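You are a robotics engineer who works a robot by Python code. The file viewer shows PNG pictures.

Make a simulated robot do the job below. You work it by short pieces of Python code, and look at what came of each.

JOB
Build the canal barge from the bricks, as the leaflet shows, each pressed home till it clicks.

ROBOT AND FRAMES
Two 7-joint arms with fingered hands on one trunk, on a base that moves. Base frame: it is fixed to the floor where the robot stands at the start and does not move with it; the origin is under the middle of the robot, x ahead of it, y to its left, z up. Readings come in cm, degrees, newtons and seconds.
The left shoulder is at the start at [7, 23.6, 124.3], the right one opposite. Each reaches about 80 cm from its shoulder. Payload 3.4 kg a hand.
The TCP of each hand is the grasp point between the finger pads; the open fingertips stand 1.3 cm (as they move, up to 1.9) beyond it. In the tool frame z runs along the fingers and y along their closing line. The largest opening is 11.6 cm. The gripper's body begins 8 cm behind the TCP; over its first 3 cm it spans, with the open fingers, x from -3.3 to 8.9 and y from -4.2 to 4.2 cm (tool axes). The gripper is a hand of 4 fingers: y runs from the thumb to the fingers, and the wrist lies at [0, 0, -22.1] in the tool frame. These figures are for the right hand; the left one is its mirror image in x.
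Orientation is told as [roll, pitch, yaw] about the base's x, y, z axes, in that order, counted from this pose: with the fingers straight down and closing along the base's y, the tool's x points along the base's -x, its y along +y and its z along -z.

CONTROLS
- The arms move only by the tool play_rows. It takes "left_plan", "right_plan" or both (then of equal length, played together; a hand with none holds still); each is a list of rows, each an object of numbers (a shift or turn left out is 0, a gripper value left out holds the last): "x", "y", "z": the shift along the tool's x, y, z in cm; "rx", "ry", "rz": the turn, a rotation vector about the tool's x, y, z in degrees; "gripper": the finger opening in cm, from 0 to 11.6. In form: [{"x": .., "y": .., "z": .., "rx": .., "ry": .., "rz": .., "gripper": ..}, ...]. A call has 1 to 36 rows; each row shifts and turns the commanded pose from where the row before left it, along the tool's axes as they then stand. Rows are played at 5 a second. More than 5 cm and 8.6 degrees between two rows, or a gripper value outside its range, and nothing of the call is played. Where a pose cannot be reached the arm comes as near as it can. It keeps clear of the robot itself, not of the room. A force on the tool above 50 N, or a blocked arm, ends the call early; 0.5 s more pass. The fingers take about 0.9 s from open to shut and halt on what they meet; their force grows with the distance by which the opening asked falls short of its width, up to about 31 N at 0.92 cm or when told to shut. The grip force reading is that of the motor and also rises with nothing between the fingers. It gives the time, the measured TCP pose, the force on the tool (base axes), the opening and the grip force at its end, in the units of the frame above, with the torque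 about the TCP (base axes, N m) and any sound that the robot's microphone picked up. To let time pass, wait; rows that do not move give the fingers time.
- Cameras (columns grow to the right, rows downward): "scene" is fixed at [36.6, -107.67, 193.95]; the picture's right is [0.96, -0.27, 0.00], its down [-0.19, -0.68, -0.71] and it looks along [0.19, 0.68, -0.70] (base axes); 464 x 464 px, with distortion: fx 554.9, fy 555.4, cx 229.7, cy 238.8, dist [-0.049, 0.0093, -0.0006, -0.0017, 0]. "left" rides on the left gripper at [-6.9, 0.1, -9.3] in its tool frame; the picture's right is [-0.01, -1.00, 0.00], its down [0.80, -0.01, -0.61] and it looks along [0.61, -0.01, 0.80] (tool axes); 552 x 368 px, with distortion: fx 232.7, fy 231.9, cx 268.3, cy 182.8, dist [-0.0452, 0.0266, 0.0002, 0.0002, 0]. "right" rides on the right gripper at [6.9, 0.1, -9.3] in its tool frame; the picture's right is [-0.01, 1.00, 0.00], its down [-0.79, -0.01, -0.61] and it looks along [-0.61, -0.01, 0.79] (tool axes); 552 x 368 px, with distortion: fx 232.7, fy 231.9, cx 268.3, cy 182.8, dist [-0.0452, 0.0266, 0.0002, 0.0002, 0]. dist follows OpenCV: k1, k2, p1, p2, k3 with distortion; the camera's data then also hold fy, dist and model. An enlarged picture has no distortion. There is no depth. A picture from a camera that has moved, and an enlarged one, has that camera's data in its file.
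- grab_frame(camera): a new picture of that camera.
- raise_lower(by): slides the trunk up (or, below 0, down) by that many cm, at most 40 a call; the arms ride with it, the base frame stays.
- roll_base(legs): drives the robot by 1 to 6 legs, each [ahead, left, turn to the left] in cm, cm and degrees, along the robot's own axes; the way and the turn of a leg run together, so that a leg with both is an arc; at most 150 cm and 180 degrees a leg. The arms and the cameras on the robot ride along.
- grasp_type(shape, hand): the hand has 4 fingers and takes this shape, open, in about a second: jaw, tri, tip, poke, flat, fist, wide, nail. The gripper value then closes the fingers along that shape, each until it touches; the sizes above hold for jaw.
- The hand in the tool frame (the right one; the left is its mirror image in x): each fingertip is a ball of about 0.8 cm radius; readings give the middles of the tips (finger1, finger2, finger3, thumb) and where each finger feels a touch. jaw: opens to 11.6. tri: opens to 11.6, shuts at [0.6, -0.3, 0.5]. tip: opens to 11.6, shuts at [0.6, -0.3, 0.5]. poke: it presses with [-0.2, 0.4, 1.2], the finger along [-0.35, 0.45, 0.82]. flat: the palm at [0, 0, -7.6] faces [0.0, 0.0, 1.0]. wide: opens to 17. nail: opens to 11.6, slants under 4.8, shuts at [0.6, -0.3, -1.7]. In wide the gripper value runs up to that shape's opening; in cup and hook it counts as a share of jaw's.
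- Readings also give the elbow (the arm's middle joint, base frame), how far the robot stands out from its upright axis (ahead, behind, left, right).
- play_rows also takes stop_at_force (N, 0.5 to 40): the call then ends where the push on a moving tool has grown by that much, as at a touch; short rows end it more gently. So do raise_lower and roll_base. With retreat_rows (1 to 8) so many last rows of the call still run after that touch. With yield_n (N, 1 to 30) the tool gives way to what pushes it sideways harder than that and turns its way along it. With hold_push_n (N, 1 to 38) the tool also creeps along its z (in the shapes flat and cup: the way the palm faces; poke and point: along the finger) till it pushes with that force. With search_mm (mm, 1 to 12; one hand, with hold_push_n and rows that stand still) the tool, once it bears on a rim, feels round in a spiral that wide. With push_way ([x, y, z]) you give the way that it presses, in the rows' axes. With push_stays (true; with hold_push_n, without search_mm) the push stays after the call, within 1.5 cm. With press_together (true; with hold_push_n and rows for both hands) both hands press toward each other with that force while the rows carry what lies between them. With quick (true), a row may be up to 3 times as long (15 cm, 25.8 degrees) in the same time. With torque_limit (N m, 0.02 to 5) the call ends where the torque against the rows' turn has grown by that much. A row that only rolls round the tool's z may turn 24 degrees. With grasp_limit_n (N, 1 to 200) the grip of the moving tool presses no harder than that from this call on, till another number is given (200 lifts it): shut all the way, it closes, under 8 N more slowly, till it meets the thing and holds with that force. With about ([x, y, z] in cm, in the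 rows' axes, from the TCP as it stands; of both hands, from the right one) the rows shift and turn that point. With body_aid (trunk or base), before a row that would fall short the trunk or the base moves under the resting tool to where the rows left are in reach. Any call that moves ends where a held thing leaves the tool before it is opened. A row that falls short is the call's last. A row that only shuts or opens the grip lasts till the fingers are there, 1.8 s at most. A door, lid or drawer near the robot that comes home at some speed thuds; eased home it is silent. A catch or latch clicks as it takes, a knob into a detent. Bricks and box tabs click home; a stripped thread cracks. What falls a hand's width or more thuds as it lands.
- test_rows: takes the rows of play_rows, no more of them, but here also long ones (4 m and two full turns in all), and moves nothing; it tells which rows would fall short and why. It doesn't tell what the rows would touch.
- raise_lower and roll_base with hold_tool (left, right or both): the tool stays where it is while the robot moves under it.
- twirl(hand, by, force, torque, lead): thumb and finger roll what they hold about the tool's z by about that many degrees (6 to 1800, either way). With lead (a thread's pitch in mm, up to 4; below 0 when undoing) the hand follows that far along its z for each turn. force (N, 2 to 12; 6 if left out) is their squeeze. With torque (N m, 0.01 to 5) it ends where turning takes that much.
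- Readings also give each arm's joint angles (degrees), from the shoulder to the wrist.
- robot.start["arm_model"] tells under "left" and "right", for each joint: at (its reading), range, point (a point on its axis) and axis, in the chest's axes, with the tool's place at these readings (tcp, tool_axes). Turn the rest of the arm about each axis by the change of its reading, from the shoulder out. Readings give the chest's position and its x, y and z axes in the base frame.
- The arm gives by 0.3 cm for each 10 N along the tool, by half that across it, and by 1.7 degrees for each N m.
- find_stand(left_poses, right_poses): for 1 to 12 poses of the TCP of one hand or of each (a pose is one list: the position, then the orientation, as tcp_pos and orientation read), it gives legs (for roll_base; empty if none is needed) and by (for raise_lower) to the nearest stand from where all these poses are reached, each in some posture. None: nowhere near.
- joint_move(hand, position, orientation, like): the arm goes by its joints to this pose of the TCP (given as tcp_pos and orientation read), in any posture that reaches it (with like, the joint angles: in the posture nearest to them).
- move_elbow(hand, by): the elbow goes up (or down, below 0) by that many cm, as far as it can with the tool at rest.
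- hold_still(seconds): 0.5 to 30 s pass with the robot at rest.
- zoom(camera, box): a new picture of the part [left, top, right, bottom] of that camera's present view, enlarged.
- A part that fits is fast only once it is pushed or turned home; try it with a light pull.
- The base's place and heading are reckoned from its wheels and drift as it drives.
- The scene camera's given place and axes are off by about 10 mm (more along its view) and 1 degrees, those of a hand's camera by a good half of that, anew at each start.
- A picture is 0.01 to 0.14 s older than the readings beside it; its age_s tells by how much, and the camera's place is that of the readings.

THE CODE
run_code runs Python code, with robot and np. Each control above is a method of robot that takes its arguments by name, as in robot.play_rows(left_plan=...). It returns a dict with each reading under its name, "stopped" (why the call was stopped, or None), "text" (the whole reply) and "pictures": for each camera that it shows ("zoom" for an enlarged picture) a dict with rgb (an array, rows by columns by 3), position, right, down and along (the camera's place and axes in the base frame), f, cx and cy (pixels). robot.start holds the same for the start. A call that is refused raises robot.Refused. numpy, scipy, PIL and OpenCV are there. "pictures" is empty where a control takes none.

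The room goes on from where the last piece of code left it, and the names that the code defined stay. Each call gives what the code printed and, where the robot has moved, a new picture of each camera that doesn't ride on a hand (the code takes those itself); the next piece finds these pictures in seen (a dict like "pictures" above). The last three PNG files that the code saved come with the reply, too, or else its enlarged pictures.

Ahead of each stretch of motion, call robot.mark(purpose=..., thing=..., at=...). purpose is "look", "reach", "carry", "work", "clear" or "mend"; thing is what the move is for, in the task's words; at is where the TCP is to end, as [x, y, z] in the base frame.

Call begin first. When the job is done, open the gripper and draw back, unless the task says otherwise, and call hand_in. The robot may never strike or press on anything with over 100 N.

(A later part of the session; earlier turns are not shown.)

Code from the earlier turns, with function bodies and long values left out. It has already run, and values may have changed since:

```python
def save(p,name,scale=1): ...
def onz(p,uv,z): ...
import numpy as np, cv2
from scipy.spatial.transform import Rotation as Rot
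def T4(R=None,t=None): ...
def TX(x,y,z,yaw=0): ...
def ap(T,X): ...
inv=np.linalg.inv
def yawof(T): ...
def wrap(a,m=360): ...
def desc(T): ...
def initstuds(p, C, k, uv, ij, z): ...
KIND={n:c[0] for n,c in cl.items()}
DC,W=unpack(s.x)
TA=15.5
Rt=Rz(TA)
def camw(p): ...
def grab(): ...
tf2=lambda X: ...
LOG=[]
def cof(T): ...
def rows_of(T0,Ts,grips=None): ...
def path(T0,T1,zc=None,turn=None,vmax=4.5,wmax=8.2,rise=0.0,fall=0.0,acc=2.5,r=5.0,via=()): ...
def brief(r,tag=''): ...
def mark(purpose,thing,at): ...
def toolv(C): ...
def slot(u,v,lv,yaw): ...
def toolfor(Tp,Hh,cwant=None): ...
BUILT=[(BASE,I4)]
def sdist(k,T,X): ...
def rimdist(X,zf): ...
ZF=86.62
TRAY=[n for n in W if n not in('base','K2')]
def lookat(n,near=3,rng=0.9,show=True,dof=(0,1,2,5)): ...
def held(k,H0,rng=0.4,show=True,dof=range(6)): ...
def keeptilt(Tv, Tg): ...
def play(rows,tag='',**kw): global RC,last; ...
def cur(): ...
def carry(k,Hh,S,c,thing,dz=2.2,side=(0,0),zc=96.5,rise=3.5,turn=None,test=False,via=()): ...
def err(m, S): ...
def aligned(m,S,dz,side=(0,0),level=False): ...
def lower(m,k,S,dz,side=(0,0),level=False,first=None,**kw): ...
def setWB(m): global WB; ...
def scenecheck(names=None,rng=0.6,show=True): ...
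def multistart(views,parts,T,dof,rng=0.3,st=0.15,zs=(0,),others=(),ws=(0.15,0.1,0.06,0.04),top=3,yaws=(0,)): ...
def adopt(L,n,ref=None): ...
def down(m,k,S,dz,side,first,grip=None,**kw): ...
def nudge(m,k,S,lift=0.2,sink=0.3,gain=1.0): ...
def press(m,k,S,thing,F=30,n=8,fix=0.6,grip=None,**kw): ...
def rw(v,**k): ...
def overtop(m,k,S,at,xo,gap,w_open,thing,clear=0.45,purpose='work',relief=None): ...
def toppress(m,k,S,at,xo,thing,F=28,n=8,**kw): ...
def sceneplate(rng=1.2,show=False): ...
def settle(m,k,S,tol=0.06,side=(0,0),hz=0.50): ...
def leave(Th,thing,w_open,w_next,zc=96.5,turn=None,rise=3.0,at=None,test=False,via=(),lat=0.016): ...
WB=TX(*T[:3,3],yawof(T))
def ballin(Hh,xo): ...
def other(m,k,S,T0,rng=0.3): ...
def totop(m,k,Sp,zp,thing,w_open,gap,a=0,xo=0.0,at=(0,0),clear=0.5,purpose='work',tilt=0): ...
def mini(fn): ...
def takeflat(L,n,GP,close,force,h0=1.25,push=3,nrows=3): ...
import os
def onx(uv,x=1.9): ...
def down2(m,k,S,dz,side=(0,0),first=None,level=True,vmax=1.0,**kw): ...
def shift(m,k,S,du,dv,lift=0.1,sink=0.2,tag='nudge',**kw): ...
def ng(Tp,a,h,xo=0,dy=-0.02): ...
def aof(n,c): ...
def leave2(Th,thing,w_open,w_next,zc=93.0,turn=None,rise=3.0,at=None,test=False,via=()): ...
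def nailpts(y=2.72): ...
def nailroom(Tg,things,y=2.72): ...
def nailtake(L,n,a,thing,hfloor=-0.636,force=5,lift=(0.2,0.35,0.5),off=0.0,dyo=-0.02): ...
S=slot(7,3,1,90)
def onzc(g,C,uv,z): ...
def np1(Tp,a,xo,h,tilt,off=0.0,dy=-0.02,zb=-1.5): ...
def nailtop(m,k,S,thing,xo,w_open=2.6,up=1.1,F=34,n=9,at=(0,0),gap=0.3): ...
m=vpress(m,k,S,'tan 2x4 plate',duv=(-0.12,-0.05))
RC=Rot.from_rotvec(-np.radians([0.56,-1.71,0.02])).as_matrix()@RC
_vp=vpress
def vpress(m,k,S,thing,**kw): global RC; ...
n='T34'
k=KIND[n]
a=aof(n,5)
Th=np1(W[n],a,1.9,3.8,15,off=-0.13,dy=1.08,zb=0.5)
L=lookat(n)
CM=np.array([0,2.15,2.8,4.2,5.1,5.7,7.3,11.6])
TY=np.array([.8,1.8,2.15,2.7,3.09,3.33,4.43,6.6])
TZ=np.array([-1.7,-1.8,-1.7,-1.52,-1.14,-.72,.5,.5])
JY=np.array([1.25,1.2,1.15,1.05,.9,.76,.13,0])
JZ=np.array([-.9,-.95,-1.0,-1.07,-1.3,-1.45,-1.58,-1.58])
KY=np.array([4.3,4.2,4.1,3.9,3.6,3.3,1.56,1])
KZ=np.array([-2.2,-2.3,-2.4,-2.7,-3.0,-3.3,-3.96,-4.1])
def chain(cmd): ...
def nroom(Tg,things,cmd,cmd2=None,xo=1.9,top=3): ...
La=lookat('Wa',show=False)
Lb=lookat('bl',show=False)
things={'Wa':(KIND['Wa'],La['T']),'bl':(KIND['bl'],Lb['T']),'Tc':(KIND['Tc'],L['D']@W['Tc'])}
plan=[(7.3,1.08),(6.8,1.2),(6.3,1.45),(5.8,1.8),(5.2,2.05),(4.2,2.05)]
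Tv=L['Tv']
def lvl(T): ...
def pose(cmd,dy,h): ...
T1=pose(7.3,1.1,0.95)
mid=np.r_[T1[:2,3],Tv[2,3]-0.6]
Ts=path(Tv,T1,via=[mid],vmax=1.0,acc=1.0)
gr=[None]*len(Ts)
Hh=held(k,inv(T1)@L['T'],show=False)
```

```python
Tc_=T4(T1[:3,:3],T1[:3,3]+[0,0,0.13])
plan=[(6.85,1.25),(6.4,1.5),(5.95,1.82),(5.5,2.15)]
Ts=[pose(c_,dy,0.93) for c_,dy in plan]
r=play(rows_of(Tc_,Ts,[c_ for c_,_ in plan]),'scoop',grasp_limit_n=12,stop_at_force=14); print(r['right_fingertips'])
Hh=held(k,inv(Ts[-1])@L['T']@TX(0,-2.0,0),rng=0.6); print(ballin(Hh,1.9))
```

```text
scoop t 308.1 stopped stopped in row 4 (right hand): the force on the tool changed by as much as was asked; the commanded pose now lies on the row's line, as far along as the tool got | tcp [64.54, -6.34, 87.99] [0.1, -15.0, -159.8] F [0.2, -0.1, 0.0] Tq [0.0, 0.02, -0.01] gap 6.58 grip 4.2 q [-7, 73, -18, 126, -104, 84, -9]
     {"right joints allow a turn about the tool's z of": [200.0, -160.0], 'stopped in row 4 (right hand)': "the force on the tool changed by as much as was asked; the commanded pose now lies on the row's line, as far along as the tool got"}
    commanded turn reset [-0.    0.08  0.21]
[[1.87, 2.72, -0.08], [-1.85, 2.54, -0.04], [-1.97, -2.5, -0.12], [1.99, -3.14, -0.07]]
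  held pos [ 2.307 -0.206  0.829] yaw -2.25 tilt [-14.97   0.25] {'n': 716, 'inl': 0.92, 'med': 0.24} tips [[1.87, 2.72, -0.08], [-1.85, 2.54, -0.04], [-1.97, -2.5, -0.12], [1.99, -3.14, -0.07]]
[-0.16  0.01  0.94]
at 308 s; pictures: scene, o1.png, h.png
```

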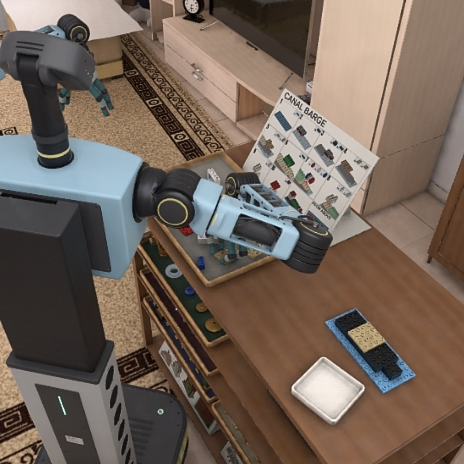

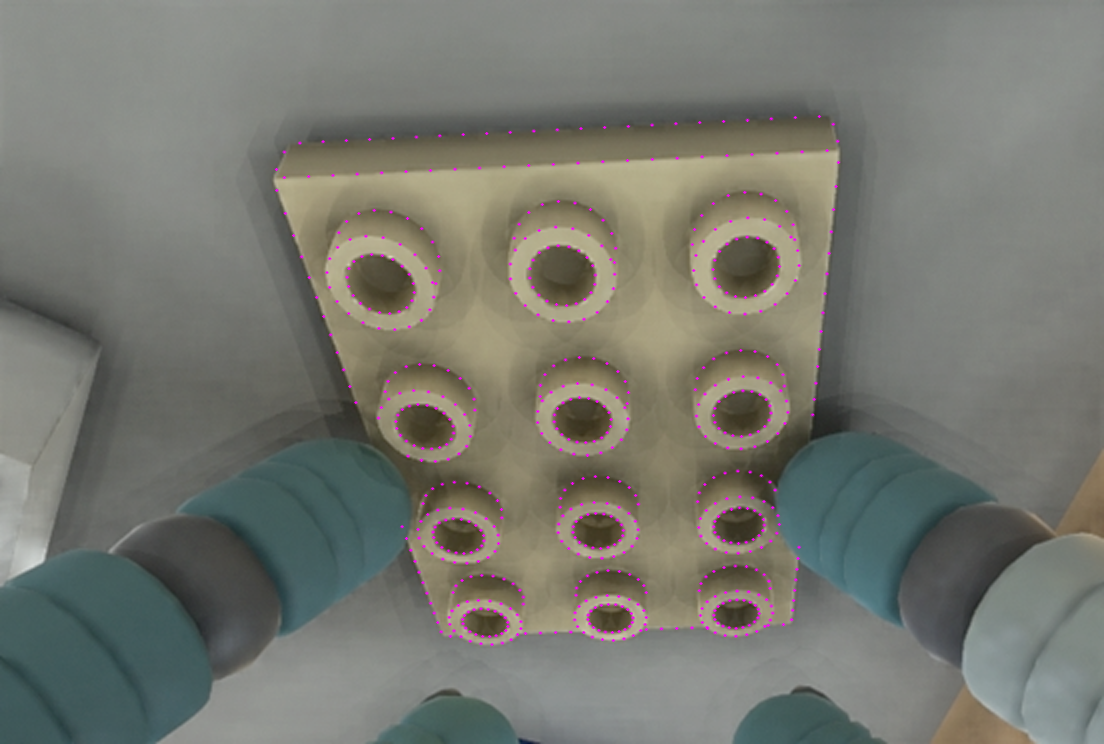

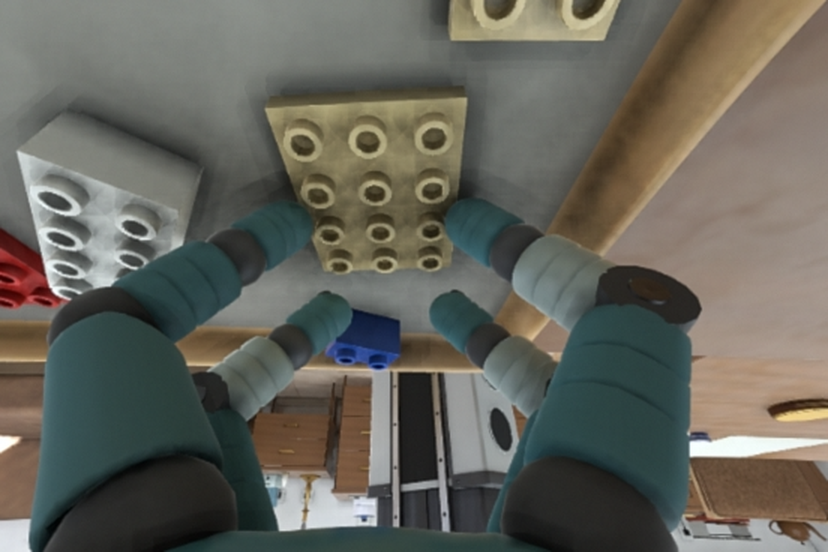

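```python
r=robot.hold_still(seconds=0.5); last=r; brief(r,'wait'); print(r['right_fingertips'])
Hh=held(k,Hh); print(ballin(Hh,1.9))
La=lookat('Wa',show=False); print(desc(inv(La['Tv']@Hh)@La['T']))
```

```text
wait t 308.6 stopped None | tcp [64.39, -6.27, 87.94] [0.1, -15.1, -159.8] F [0.4, 0.6, 0.0] Tq [0.0, 0.0, 0.0] gap 6.05 grip 0.1 q [-7, 73, -18, 125, -104, 84, -9]
     {'right_mean force': [-0.28, 0.04, 0.01]}
[[1.91, 3.46, -0.61], [-1.9, 3.56, -0.64], [-1.91, -3.48, -0.54], [1.96, -3.61, -0.56]]
  held pos [ 2.338 -0.155  0.699] yaw -2.22 tilt [-15.09   0.18] {'n': 736, 'inl': 0.93, 'med': 0.25} tips [[1.91, 3.46, -0.61], [-1.9, 3.56, -0.64], [-1.91, -3.48, -0.54], [1.96, -3.61, -0.56]]
[-0.09 -0.07  1.31]
   Wa in tool pos [ 1.731 -8.337  0.844] yaw 36.19 tilt [-15.1    0.16] moved [-0.04  0.13 -0.02] -0.11 {'n': 256, 'inl': 0.9, 'med': 0.28}
pos [-3.180e-01  8.199e+00 -7.000e-03] yaw -37.37 tilt [-0.01  0.02]
at 309 s; pictures: scene, o1.png, h.png
```

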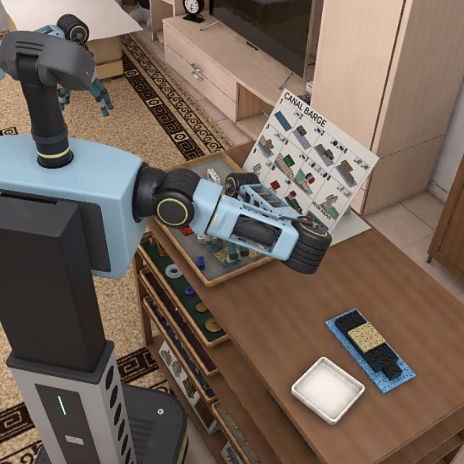

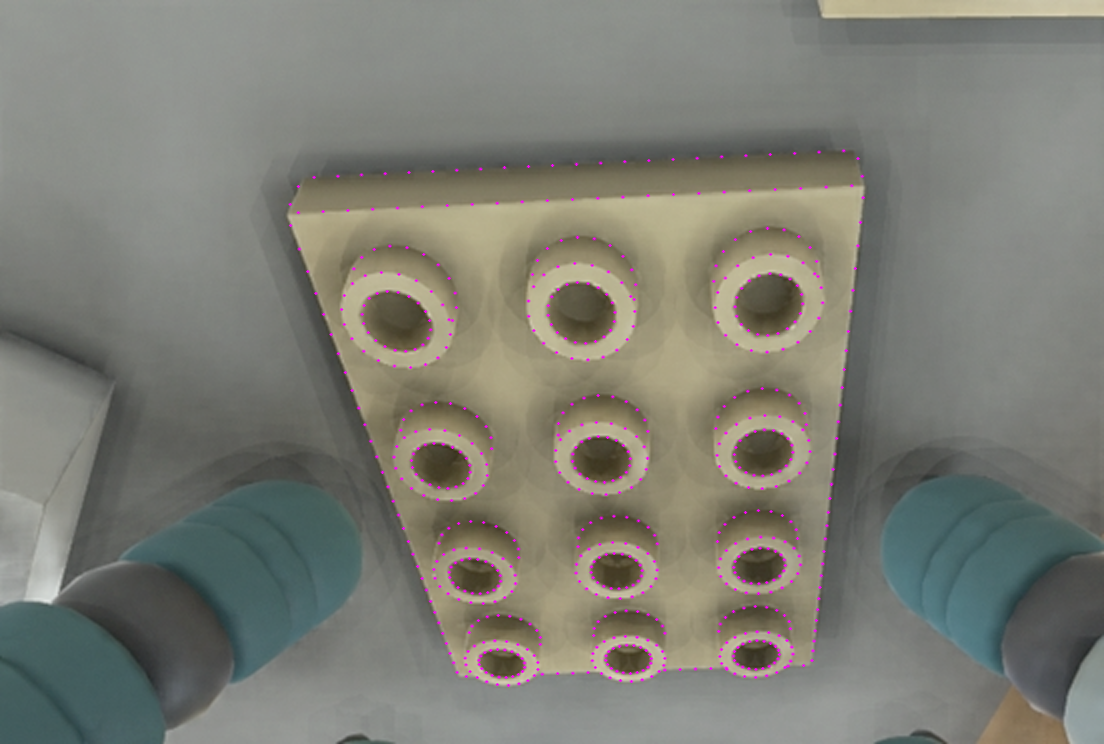

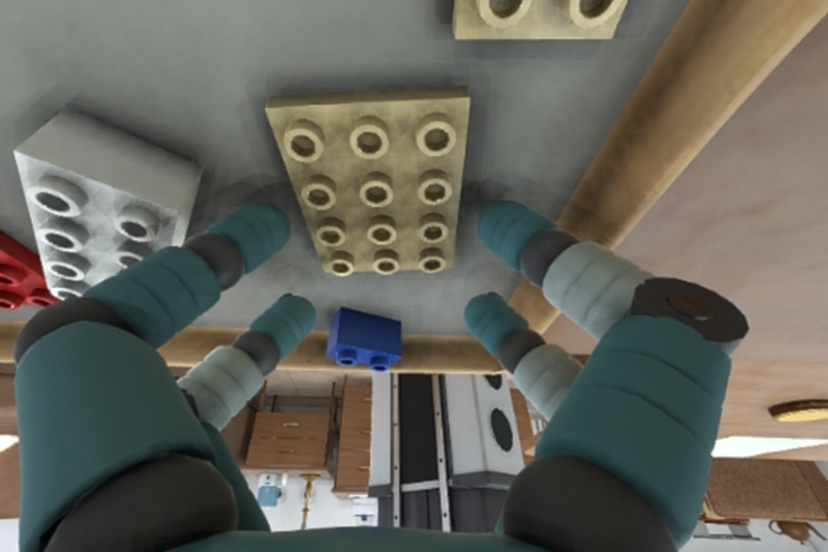

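```python
L=dict(La,T=La['Tv']@Hh); Tv=L['Tv']
T1=np1(L['T'],a,1.9,0.98,15,off=-0.13,dy=0.35,zb=-0.6); T2=np1(L['T'],a,1.9,0.98,15,off=-0.13,dy=0.95,zb=-0.6); T3=np1(L['T'],a,1.9,1.02,15,off=-0.13,dy=0.95,zb=-0.86)
r=play(rows_of(Tv,[T1,T2,T2,T2,T3],[None,None,5.5,None,None]),'slide clear',grasp_limit_n=7.9); print(r['right_fingertips'])
Hh=held(k,inv(T3)@L['T']@TX(0,-0.75,0),rng=0.5); print(ballin(Hh,1.9))
```

```text
slide clear t 309.9 stopped None | tcp [64.75, -7.13, 87.27] [-0.2, -15.1, -157.8] F [1.2, -1.2, -0.2] Tq [-0.03, 0.02, 0.01] gap 5.53 grip 0.2 q [-9, 74, -18, 126, -104, 81, -12]
     {"right joints allow a turn about the tool's z of": [190.0, -160.0]}
[[1.94, 3.41, -0.88], [-1.91, 3.37, -0.86], [-1.87, -3.45, -0.85], [1.9, -3.35, -0.87]]
  held pos [ 2.298 -0.355  0.126] yaw -1.78 tilt [-14.96  -0.03] {'n': 729, 'inl': 0.93, 'med': 0.25} tips [[1.94, 3.41, -0.88], [-1.91, 3.37, -0.86], [-1.87, -3.45, -0.85], [1.9, -3.35, -0.87]]
[-0.15 -0.38  1.03]
at 310 s; pictures: scene, o1.png, h.png
```

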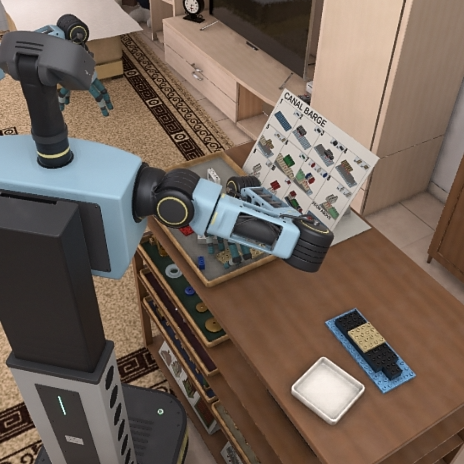

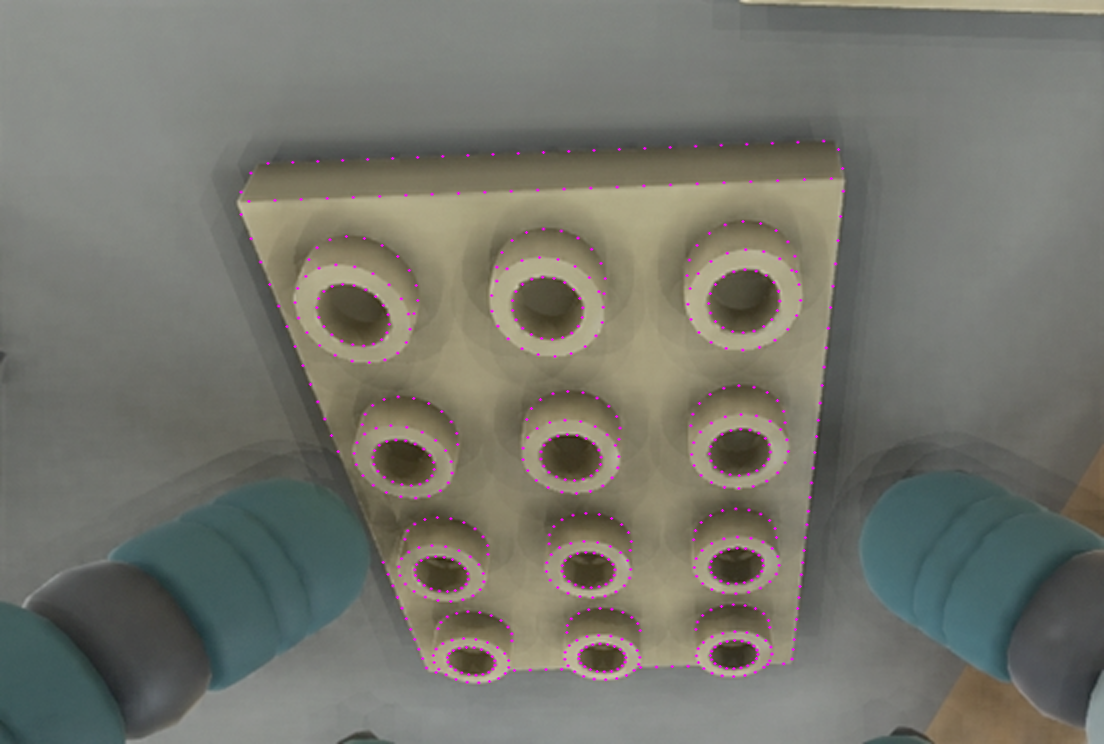

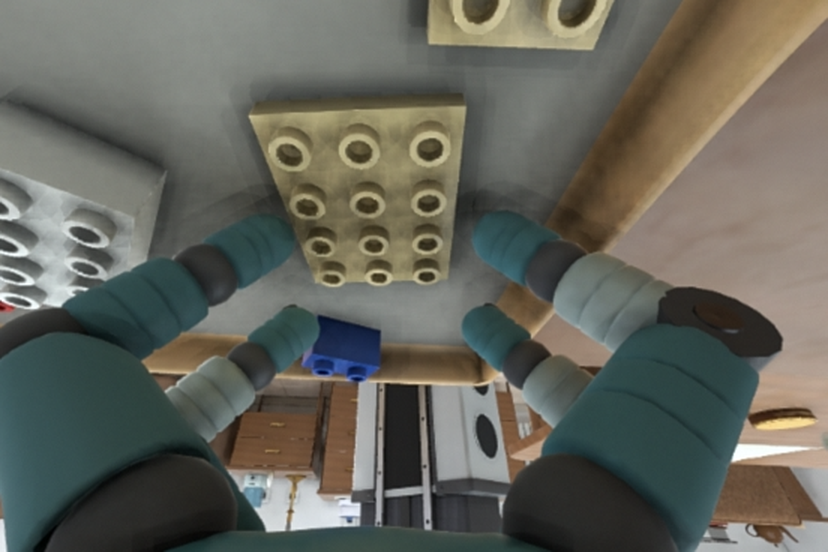

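```python
u=RC.T@np.array([0,0,1.])
r=play([rw(-u*0.1,gripper=5.0),rw(-u*0.15),rw(-u*0.15),rw(-u*0.1,gripper=2.5),rw(-u*0.12),rw(-u*0.1),{'z':0},{'z':0},{'z':0},{'z':0}],'pinch',grasp_limit_n=8); print(r['right_fingertips'])
Hh=held(k,TX(-0.18,0.35,-0.7)@Hh,rng=0.4); print(ballin(Hh,1.9))
```

```text
pinch t 312.0 stopped None | tcp [64.59, -7.12, 86.58] [-0.3, -14.4, -157.9] F [-0.7, -0.7, 5.8] Tq [0.02, -0.17, -0.04] gap 4.87 grip 4.9 q [-10, 74, -18, 125, -105, 81, -12]
     {'right_mean force': [-0.87, -1.16, 6.45], 'right_touch': [[1.97, 2.48, -0.81], None, None, [2.01, -2.43, -0.9]], "right joints allow a turn about the tool's z of": [190.0, -160.0]}
[[1.88, 2.85, -1.27], [-1.9, 2.49, -1.27], [-1.84, -2.55, -1.23], [1.94, -2.88, -1.29]]
  held pos [ 2.184  0.015 -0.484] yaw -1.71 tilt [-14.35  -0.17] {'n': 702, 'inl': 0.92, 'med': 0.25} tips [[1.88, 2.85, -1.27], [-1.9, 2.49, -1.27], [-1.84, -2.55, -1.23], [1.94, -2.88, -1.29]]
[-0.1   0.03  0.81]
at 312 s; pictures: scene, o1.png, h.png
```

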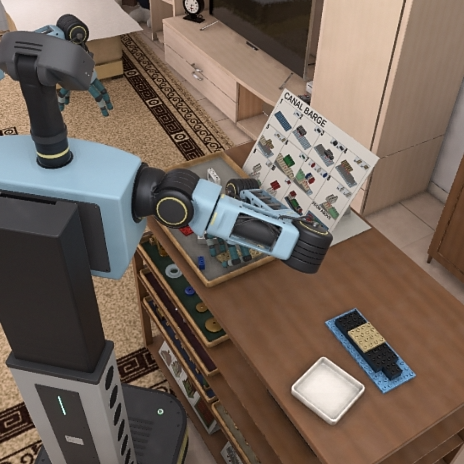

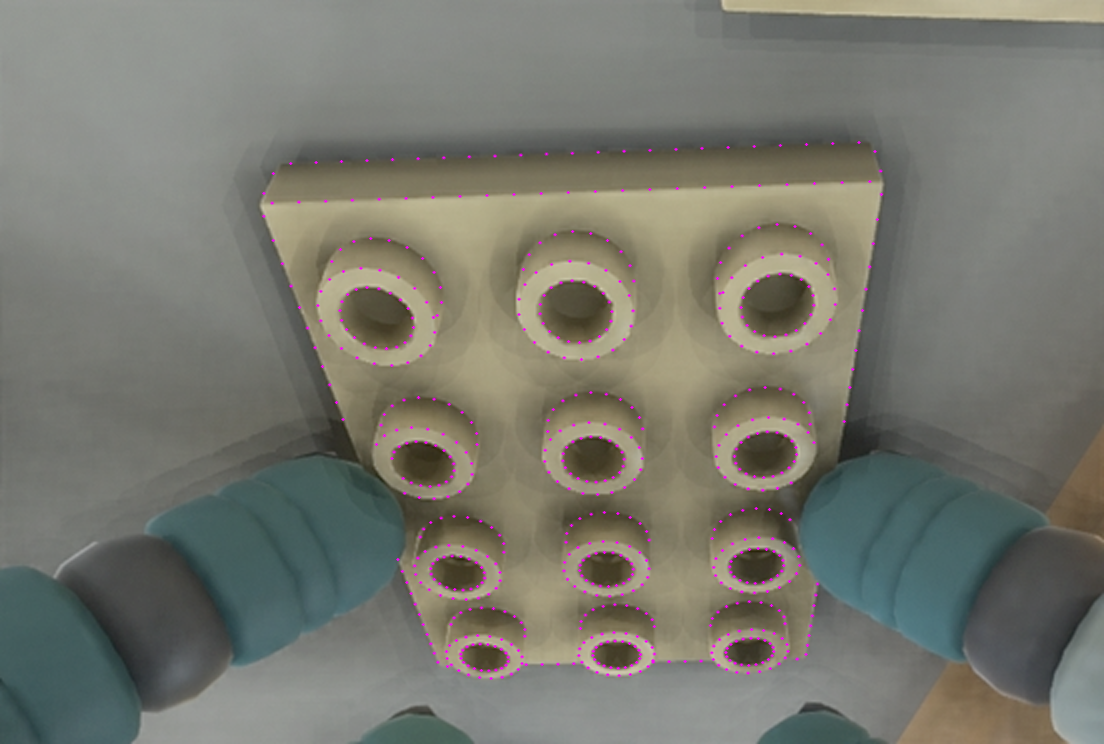

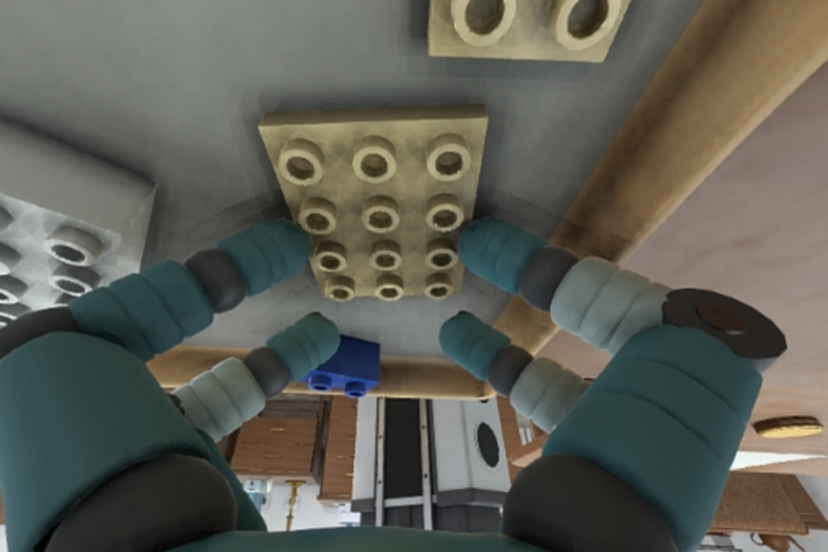

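```python
r=play([rw(u*0.08),rw(u*0.08),{'z':0},{'z':0},{'z':0}],'ease'); print(r['right_fingertips'])
Hh=held(k,Hh,rng=0.3,show=False); print(ballin(Hh,1.9))
```

```text
ease t 313.6 stopped None | tcp [64.62, -7.1, 86.6] [-0.3, -14.5, -157.8] F [-0.7, 1.4, 1.6] Tq [0.01, -0.03, -0.01] gap 3.31 grip 8.0 q [-9, 74, -18, 125, -105, 81, -12]
     {'right_mean force': [-0.32, -0.62, 2.91], 'right_touch': [[1.72, 2.25, -0.82], None, None, [2.2, -2.41, -0.76]], "right joints allow a turn about the tool's z of": [190.0, -160.0]}
[[1.92, 2.52, -1.56], [-1.92, 1.96, -1.77], [-1.87, -2.07, -1.81], [1.86, -2.55, -1.59]]
  held pos [ 2.222 -0.027 -0.444] yaw -1.45 tilt [-14.46  -0.18] {'n': 662, 'inl': 0.92, 'med': 0.27} tips [[1.92, 2.52, -1.56], [-1.92, 1.96, -1.77], [-1.87, -2.07, -1.81], [1.86, -2.55, -1.59]]
[-0.07 -0.01  1.15]
at 314 s; pictures: scene, 738_zoom.png
```

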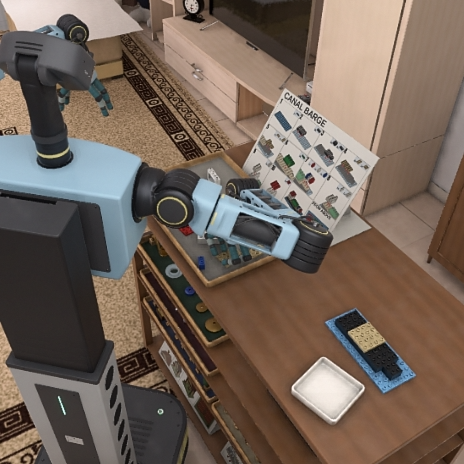

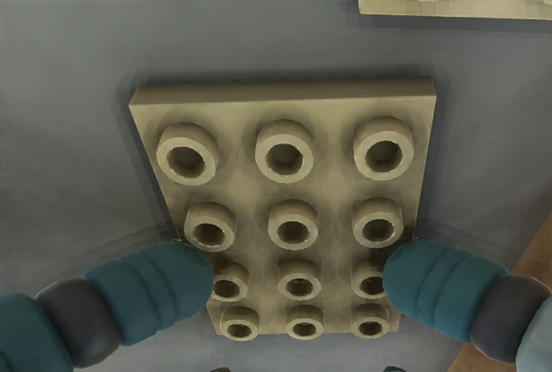

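```python
S=slot(2.5,3,1,90); mark('carry','tan 3x4 plate',toolfor(WB@S,Hh,-3)[:3,3])
r=play([rw(u*0.12),rw(u*0.2),rw(u*0.35)],'lift'); Hh=held(k,Hh,show=False); print(r['time_s'],ballin(Hh,1.9))
if not r['stopped']:
    r=robot.hold_still(seconds=1.0); last=r; brief(r,'wait'); Hh=held(k,Hh); print(r['time_s'],ballin(Hh,1.9))
```

```text
lift t 314.6 stopped None | tcp [64.7, -7.13, 87.28] [-0.3, -14.7, -157.9] F [-0.1, -1.0, -0.1] Tq [-0.02, -0.01, 0.01] gap 3.31 grip 3.5 q [-10, 75, -18, 126, -104, 81, -11]
     {'right_touch': [[1.59, 2.39, -0.8], None, None, [2.15, -2.36, -0.84]], "right joints allow a turn about the tool's z of": [190.0, -160.0]}
  held pos [ 2.217  0.037 -0.467] yaw -1.00 tilt [-12.83   0.49] {'n': 657, 'inl': 0.9, 'med': 0.27} tips [[1.92, 2.52, -1.56], [-1.83, 2.07, -1.86], [-1.92, -2.15, -1.84], [1.92, -2.46, -1.7]]
314.6 [-0.06  0.02  1.17]
wait t 315.6 stopped None | tcp [64.7, -7.12, 87.29] [-0.3, -14.7, -157.9] F [0.9, 0.2, -0.8] Tq [-0.04, -0.01, 0.01] gap 3.31 grip 3.5 q [-10, 75, -18, 126, -104, 81, -11]
     {'right_mean force': [-0.1, 0.01, -0.34], 'right_touch': [[1.66, 2.35, -0.76], None, None, [2.15, -2.41, -0.76]]}
  held pos [ 2.217  0.036 -0.466] yaw -1.00 tilt [-12.83   0.46] {'n': 660, 'inl': 0.9, 'med': 0.26} tips [[1.92, 2.52, -1.56], [-1.83, 2.07, -1.86], [-1.92, -2.15, -1.84], [1.92, -2.46, -1.7]]
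315.6 [-0.06  0.02  1.17]
at 316 s; pictures: scene, o1.png, h.png
```

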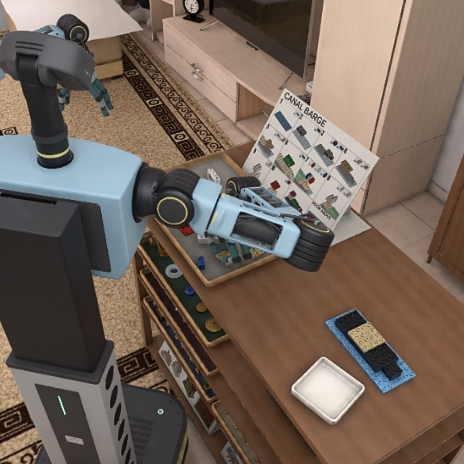

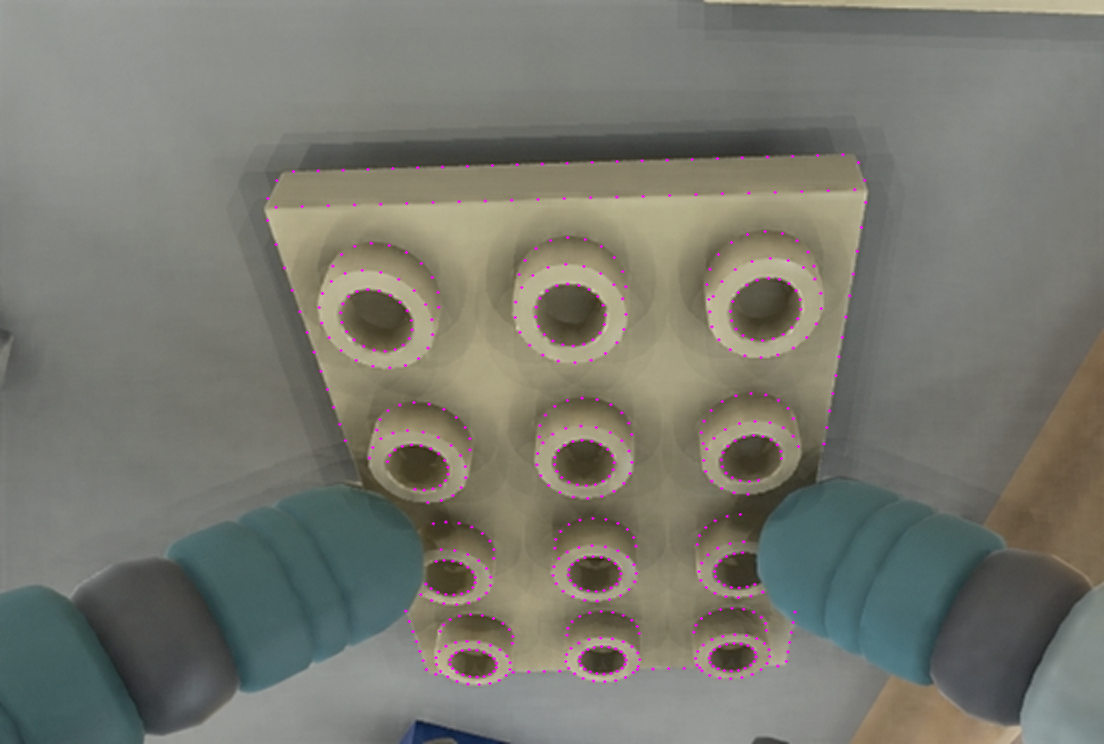

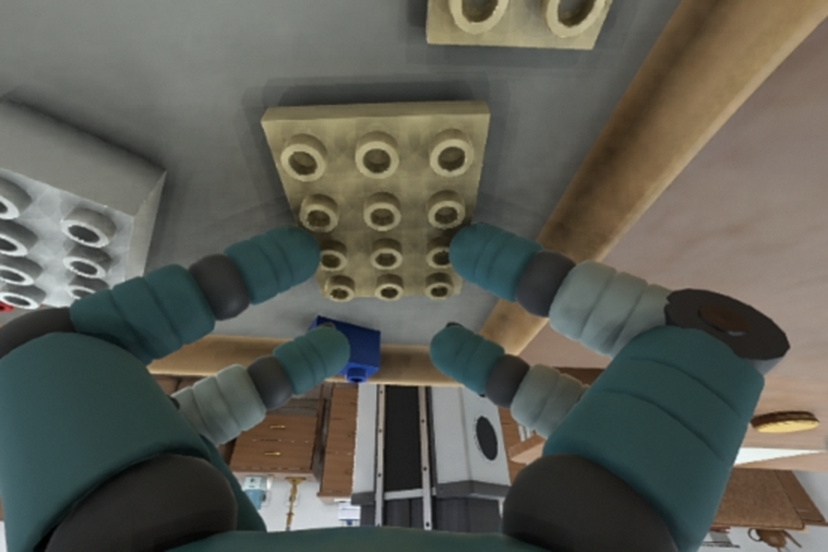

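```python
TRAY.remove(n); KK=k
m=carry(k,Hh,S,-3,'tan 3x4 plate',dz=2.0,side=(0.3,-0.25),zc=92.5,rise=2.5)
print(last['right_elbow'],ballin(m['Hh'],1.9))
```

```text
carry t 317.4 stopped stopped in row 7 (right hand): the held thing left the tool; the commanded pose is now the measured one | tcp [71.63, -16.99, 92.5] [-0.2, -13.9, -161.4] F [-0.3, -0.6, 0.6] Tq [-0.07, 0.02, 0.02] gap 2.49 grip 0.1 q [4, 124, -48, 130, -67, 45, -37]
     {"right joints allow a turn about the tool's z of": [250.0, -130.0], 'stopped in row 7 (right hand)': 'the held thing left the tool; the commanded pose is now the measured one'}
    commanded turn reset [0.38 1.1  6.95]
Traceback (most recent call last):
  File "code161", line 2, in <module>
    m=carry(k,Hh,S,-3,'tan 3x4 plate',dz=2.0,side=(0.3,-0.25),zc=92.5,rise=2.5)
ValueError: zero-size array to reduction operation maximum which has no identity
at 317 s; pictures: scene, 750_zoom.png
```

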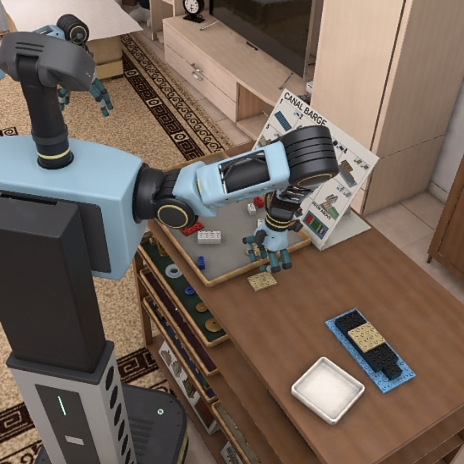

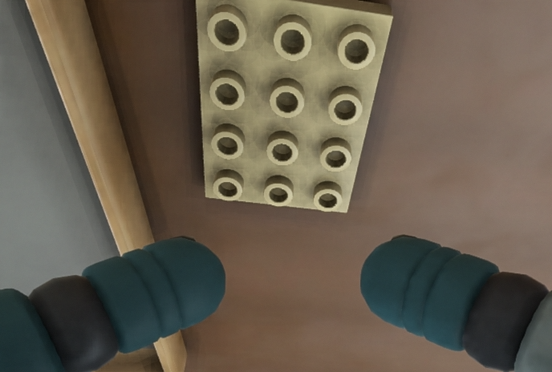

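```python
g=grab(); C=camw(g); save(g,'h.png',2); print(LOG[-1][3].get('heard'), LOG[-1][1][:8], last['right_elbow'])
```

```text
None [{'x': -0.0823, 'y': -0.0006, 'z': -0.3131, 'rx': 0.0, 'ry': -0.0, 'rz': 0.0}, {'x': -0.428, 'y': -0.0032, 'z': -1.6274, 'rx': 0.0, 'ry': -0.0, 'rz': 0.0}, {'x': -0.0873, 'y': 2.0458, 'z': -2.196, 'rx': 0.1187, 'ry': 0.0993, 'rz': 0.5742}, {'x': 0.7805, 'y': 4.1251, 'z': -0.9639, 'rx': 0.2365, 'ry': 0.1993, 'rz': 1.1595}, {'x': 0.9981, 'y': 4.1625, 'z': -0.5309, 'rx': 0.2357, 'ry': 0.2008, 'rz': 1.1769}, {'x': 1.1359, 'y': 4.1465, 'z': -0.3539, 'rx': 0.232, 'ry': 0.1999, 'rz': 1.1801}, {'x': 1.2388, 'y': 4.1213, 'z': -0.3015, 'rx': 0.2279, 'ry': 0.1985, 'rz': 1.1814}, {'x': 1.3246, 'y': 4.0936, 'z': -0.3132, 'rx': 0.2238, 'ry': 0.1972, 'rz': 1.1824}] [71.54, -32.57, 138.26]
at 317 s; pictures: h.png
```

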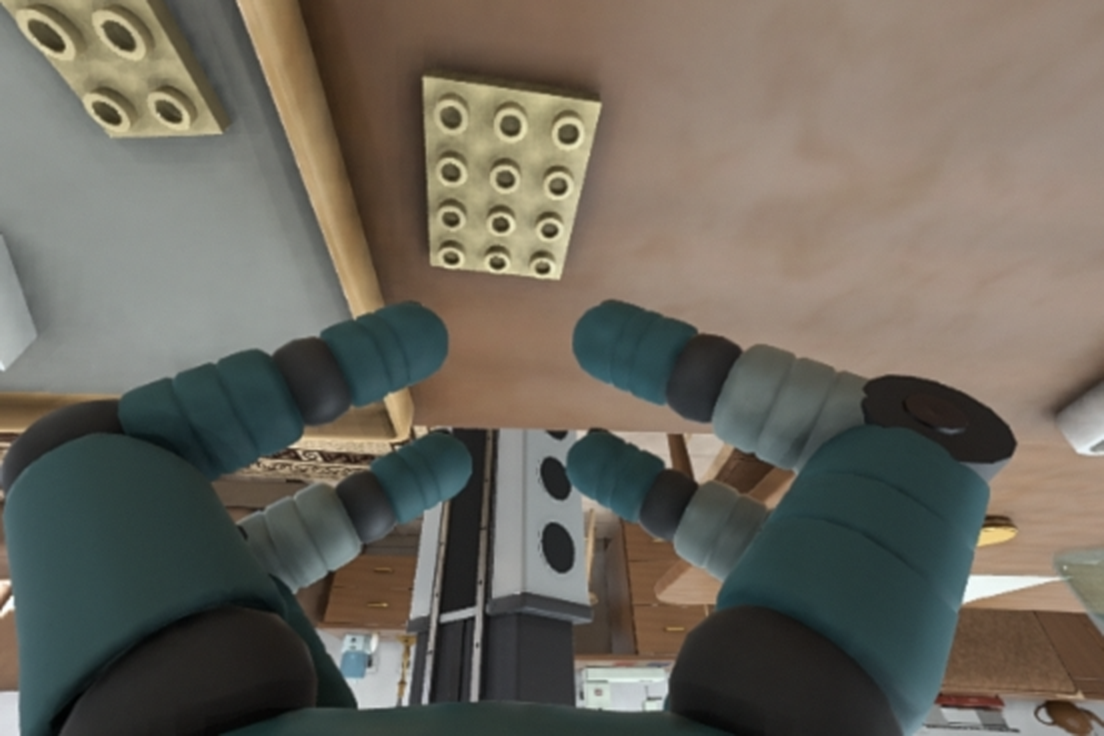

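```python
T0=initstuds(g,C,k,np.array([(542,265),(567,130),(450,115),(450,255)])/2,[(0,0),(3,0),(3,2),(0,2)],86.05)
W['T34']=T0; TRAY.append('T34') if isinstance(TRAY,list) else TRAY.add('T34')
L=lookat('T34',rng=0.5); print(desc(L['T']),tf2(L['T'][:3,3]),wrap(yawof(L['T'])-TA))
q=dict(g,position=C[:3,3],right=C[:3,0],down=C[:3,1],along=C[:3,2])
for uv,z in (((298,0),88.2),((385,310),88.2),((236,0),88.2),((352,318),88.2)):
    X=onz(q,np.array([uv])/2,z); print(tf2(X).round(2),ap(inv(L['T']),X).round(2))
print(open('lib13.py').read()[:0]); 
import re
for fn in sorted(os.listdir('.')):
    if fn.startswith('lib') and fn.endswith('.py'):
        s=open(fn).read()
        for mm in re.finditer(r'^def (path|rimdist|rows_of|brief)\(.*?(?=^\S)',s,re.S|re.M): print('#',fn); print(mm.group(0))
```

```text
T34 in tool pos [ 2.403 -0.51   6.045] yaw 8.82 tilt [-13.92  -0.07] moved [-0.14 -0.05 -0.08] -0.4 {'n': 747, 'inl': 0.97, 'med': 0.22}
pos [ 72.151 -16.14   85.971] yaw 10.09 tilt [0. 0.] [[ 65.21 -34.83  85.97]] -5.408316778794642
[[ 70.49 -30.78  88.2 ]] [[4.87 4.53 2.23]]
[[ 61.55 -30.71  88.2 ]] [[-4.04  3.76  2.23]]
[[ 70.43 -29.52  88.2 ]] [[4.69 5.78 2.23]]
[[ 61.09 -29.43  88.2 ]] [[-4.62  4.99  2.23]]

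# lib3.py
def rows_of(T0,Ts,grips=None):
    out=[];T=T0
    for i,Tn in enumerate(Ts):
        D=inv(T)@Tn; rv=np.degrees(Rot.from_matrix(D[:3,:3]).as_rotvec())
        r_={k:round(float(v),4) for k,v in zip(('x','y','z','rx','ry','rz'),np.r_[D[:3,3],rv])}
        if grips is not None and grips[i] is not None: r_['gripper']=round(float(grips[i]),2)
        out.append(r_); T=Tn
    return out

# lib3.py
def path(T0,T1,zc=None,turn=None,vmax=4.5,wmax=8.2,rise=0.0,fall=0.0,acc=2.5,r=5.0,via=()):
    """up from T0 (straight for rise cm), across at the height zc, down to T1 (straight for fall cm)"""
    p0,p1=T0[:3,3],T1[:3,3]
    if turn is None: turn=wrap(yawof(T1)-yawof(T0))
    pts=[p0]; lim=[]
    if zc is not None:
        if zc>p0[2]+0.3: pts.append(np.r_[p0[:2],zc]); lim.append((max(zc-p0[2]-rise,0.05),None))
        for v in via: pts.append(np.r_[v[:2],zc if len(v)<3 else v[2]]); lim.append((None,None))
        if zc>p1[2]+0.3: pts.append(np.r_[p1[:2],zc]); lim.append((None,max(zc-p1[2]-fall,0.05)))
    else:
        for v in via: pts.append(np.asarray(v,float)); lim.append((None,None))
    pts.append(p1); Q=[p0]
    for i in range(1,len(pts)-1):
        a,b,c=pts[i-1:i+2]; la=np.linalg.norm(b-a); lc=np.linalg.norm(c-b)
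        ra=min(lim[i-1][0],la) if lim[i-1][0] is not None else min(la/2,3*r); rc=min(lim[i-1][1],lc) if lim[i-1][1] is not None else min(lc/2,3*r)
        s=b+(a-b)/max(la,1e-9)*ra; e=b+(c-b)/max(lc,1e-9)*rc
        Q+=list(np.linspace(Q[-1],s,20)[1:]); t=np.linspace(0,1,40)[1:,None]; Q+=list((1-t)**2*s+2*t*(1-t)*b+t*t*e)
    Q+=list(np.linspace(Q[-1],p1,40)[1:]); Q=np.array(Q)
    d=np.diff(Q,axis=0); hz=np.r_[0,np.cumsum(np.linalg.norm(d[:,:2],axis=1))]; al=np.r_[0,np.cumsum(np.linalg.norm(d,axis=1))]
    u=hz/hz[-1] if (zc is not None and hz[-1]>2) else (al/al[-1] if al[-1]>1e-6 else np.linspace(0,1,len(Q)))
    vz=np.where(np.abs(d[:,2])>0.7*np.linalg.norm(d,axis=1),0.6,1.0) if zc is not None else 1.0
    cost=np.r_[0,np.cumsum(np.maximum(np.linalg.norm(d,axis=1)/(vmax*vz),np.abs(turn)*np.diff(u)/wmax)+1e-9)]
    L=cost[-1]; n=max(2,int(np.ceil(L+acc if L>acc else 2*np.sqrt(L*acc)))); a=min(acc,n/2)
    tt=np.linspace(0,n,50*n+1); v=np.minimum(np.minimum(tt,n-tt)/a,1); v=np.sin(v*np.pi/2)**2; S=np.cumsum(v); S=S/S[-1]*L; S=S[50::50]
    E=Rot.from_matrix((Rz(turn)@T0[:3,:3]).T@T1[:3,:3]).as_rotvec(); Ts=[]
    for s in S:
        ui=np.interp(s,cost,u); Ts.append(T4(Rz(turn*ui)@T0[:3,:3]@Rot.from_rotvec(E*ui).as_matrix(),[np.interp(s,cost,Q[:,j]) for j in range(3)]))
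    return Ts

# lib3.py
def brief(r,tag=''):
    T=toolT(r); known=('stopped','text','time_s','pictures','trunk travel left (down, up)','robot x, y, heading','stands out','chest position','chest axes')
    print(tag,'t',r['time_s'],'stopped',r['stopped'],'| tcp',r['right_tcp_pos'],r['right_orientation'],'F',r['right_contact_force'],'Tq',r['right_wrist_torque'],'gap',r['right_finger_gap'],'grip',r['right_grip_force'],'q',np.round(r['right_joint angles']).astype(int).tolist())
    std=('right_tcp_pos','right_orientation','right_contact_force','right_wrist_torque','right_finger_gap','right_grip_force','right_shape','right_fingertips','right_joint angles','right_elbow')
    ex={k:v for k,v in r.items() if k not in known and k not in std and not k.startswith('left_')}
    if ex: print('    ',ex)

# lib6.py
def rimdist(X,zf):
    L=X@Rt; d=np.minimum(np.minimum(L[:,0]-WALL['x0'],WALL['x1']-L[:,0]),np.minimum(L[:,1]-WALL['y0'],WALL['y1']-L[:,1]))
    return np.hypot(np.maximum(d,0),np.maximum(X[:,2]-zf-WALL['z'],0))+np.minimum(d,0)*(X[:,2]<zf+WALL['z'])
at 317 s; pictures: o1.png
```

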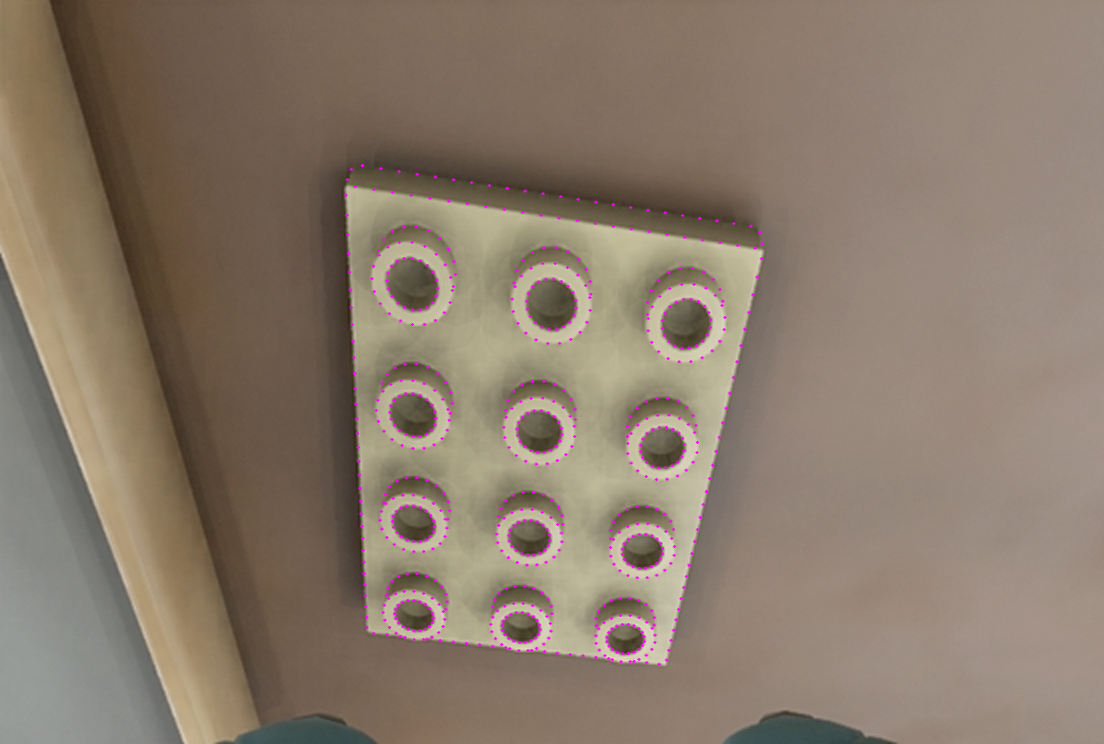

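```python
Tv=L['Tv']; a=0
T1=np1(L['T'],a,1.9,1.85,14,off=-0.1,zb=-1.7); mid=np.r_[T1[:2,3],T1[2,3]+1.5]
goal=TX(*(Rt@np.array([75.6,-48.3,0]))[:2],L['T'][2,3],yawof(WB)+90); print(desc(goal),tf2(goal[:3,3]),tf2((WB@S)[:3,3]))
T2=np1(goal,a,1.9,1.85,14,off=-0.1,zb=-1.7)
Ts=path(Tv,T1,via=[mid],vmax=1.5,acc=1.5); rows=rows_of(Tv,Ts,[0.2]*len(Ts))
rows2=rows_of(T1,path(T1,T2,vmax=1.6,acc=2.5)); print(len(rows2),robot.test_rows(right_plan=rows+rows2)['text'].split('\n')[0])
mark('mend','tan 3x4 plate',T2[:3,3])
r=play(rows+[{'z':0}],'down',grasp_limit_n=12); print(r['right_fingertips'])
Hh=held(k,inv(T1)@L['T']); print(ballin(Hh,1.9))
```

```text
pos [ 85.758 -26.34   85.971] yaw 12.58 tilt [0. 0.] [[ 75.6  -48.3   85.97]] [[ 76.04 -60.27  88.67]]
14 every row is in reach
down t 319.8 stopped None | tcp [69.87, -16.46, 86.6] [-0.4, -13.8, -169.8] F [-0.1, -0.5, 0.7] Tq [-0.01, -0.04, 0.0] gap 0.01 grip 11.8 q [-6, 114, -46, 127, -80, 38, -20]
     {"right joints allow a turn about the tool's z of": [280.0, -150.0]}
[[1.86, 0.56, -1.83], [-1.9, 0.51, -1.8], [-1.86, -0.48, -1.79], [1.95, -0.59, -1.75]]
  held pos [ 2.557  0.457 -0.125] yaw 0.15 tilt [-13.84  -0.17] {'n': 403, 'inl': 0.85, 'med': 0.3} tips [[1.86, 0.56, -1.83], [-1.9, 0.51, -1.8], [-1.86, -0.48, -1.79], [1.95, -0.59, -1.75]]
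[-0.27  0.47  1.74]
at 320 s; pictures: scene, o1.png, h.png
```

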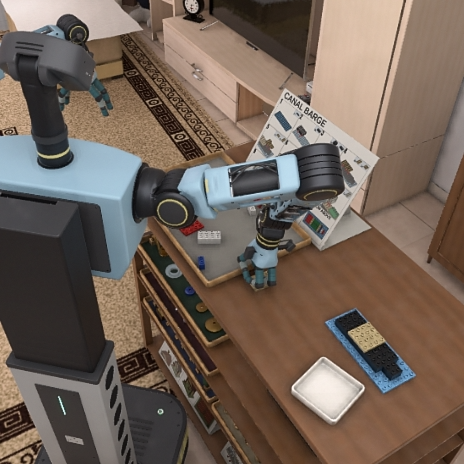

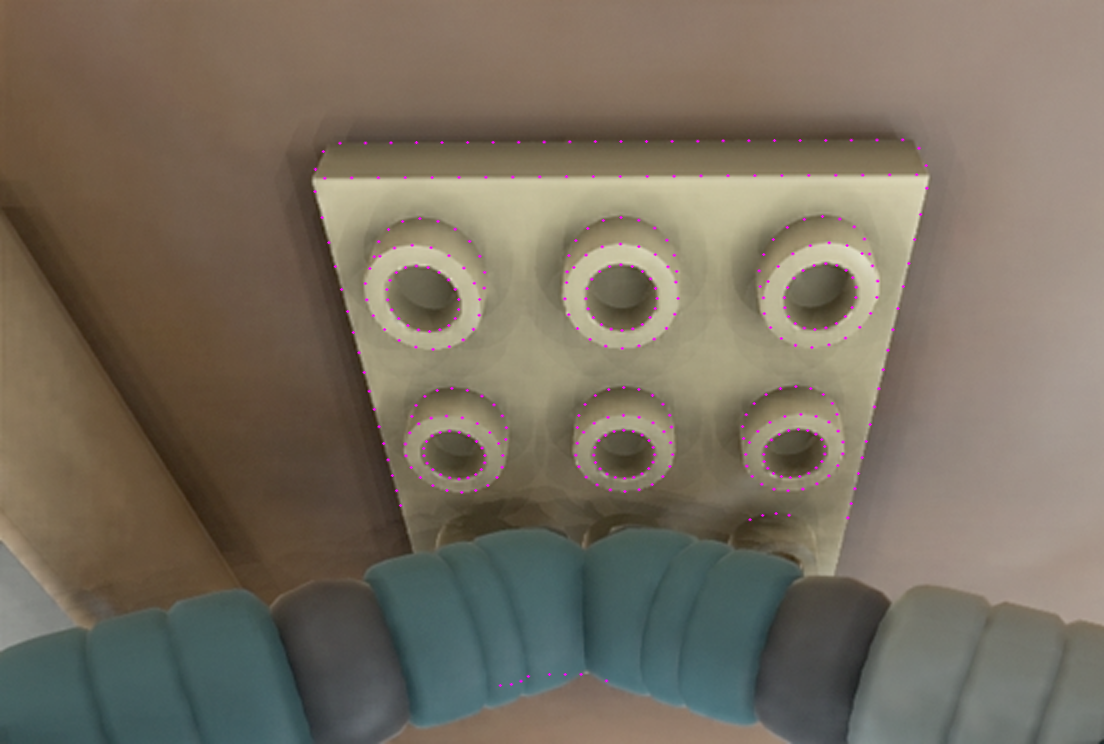

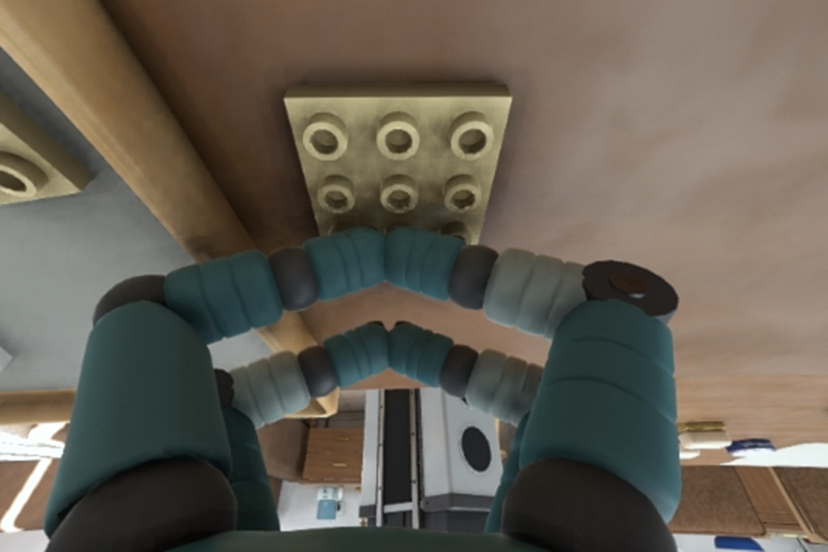

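```python
Tv=toolv(camw(grab())); Tv=T4(RC,Tv[:3,3]); Tk=Tv@Hh
T2=TX(*goal[:2,3],Tk[2,3],yawof(goal))@TX(0.15,-0.45,0)@inv(TX(*Tk[:3,3],yawof(Tk)))@Tv
w=RC.T@np.array([0,0,-1.]); pw=[float(v) for v in w]
rows=[{'z':0}]*2+rows_of(Tv,path(Tv,T2,vmax=1.6,acc=2.5))
r=play(rows,'slide',hold_push_n=3,push_way=pw)
Hh=held(k,TX(-0.15,-0.45,-0.1)@Hh,rng=0.6); print(ballin(Hh,1.9), last['right_elbow'])
```

```text
slide t 323.4 stopped None | tcp [83.53, -26.76, 86.58] [-0.3, -13.9, -167.0] F [-1.7, -0.3, 3.3] Tq [0.02, -0.08, 0.03] gap 0.01 grip 12.0 q [7, 113, -66, 99, -53, 46, -69]
     {"right joints allow a turn about the tool's z of": [310.0, -100.0]}
  held pos [ 2.074  0.084 -0.138] yaw 1.04 tilt [-13.87  -0.07] {'n': 401, 'inl': 0.76, 'med': 0.3} tips [[1.86, 0.56, -1.83], [-1.9, 0.51, -1.8], [-1.86, -0.48, -1.79], [1.95, -0.59, -1.75]]
[0.2  0.1  1.61] [73.1, -34.44, 132.82]
at 323 s; pictures: scene, o1.png, h.png
```

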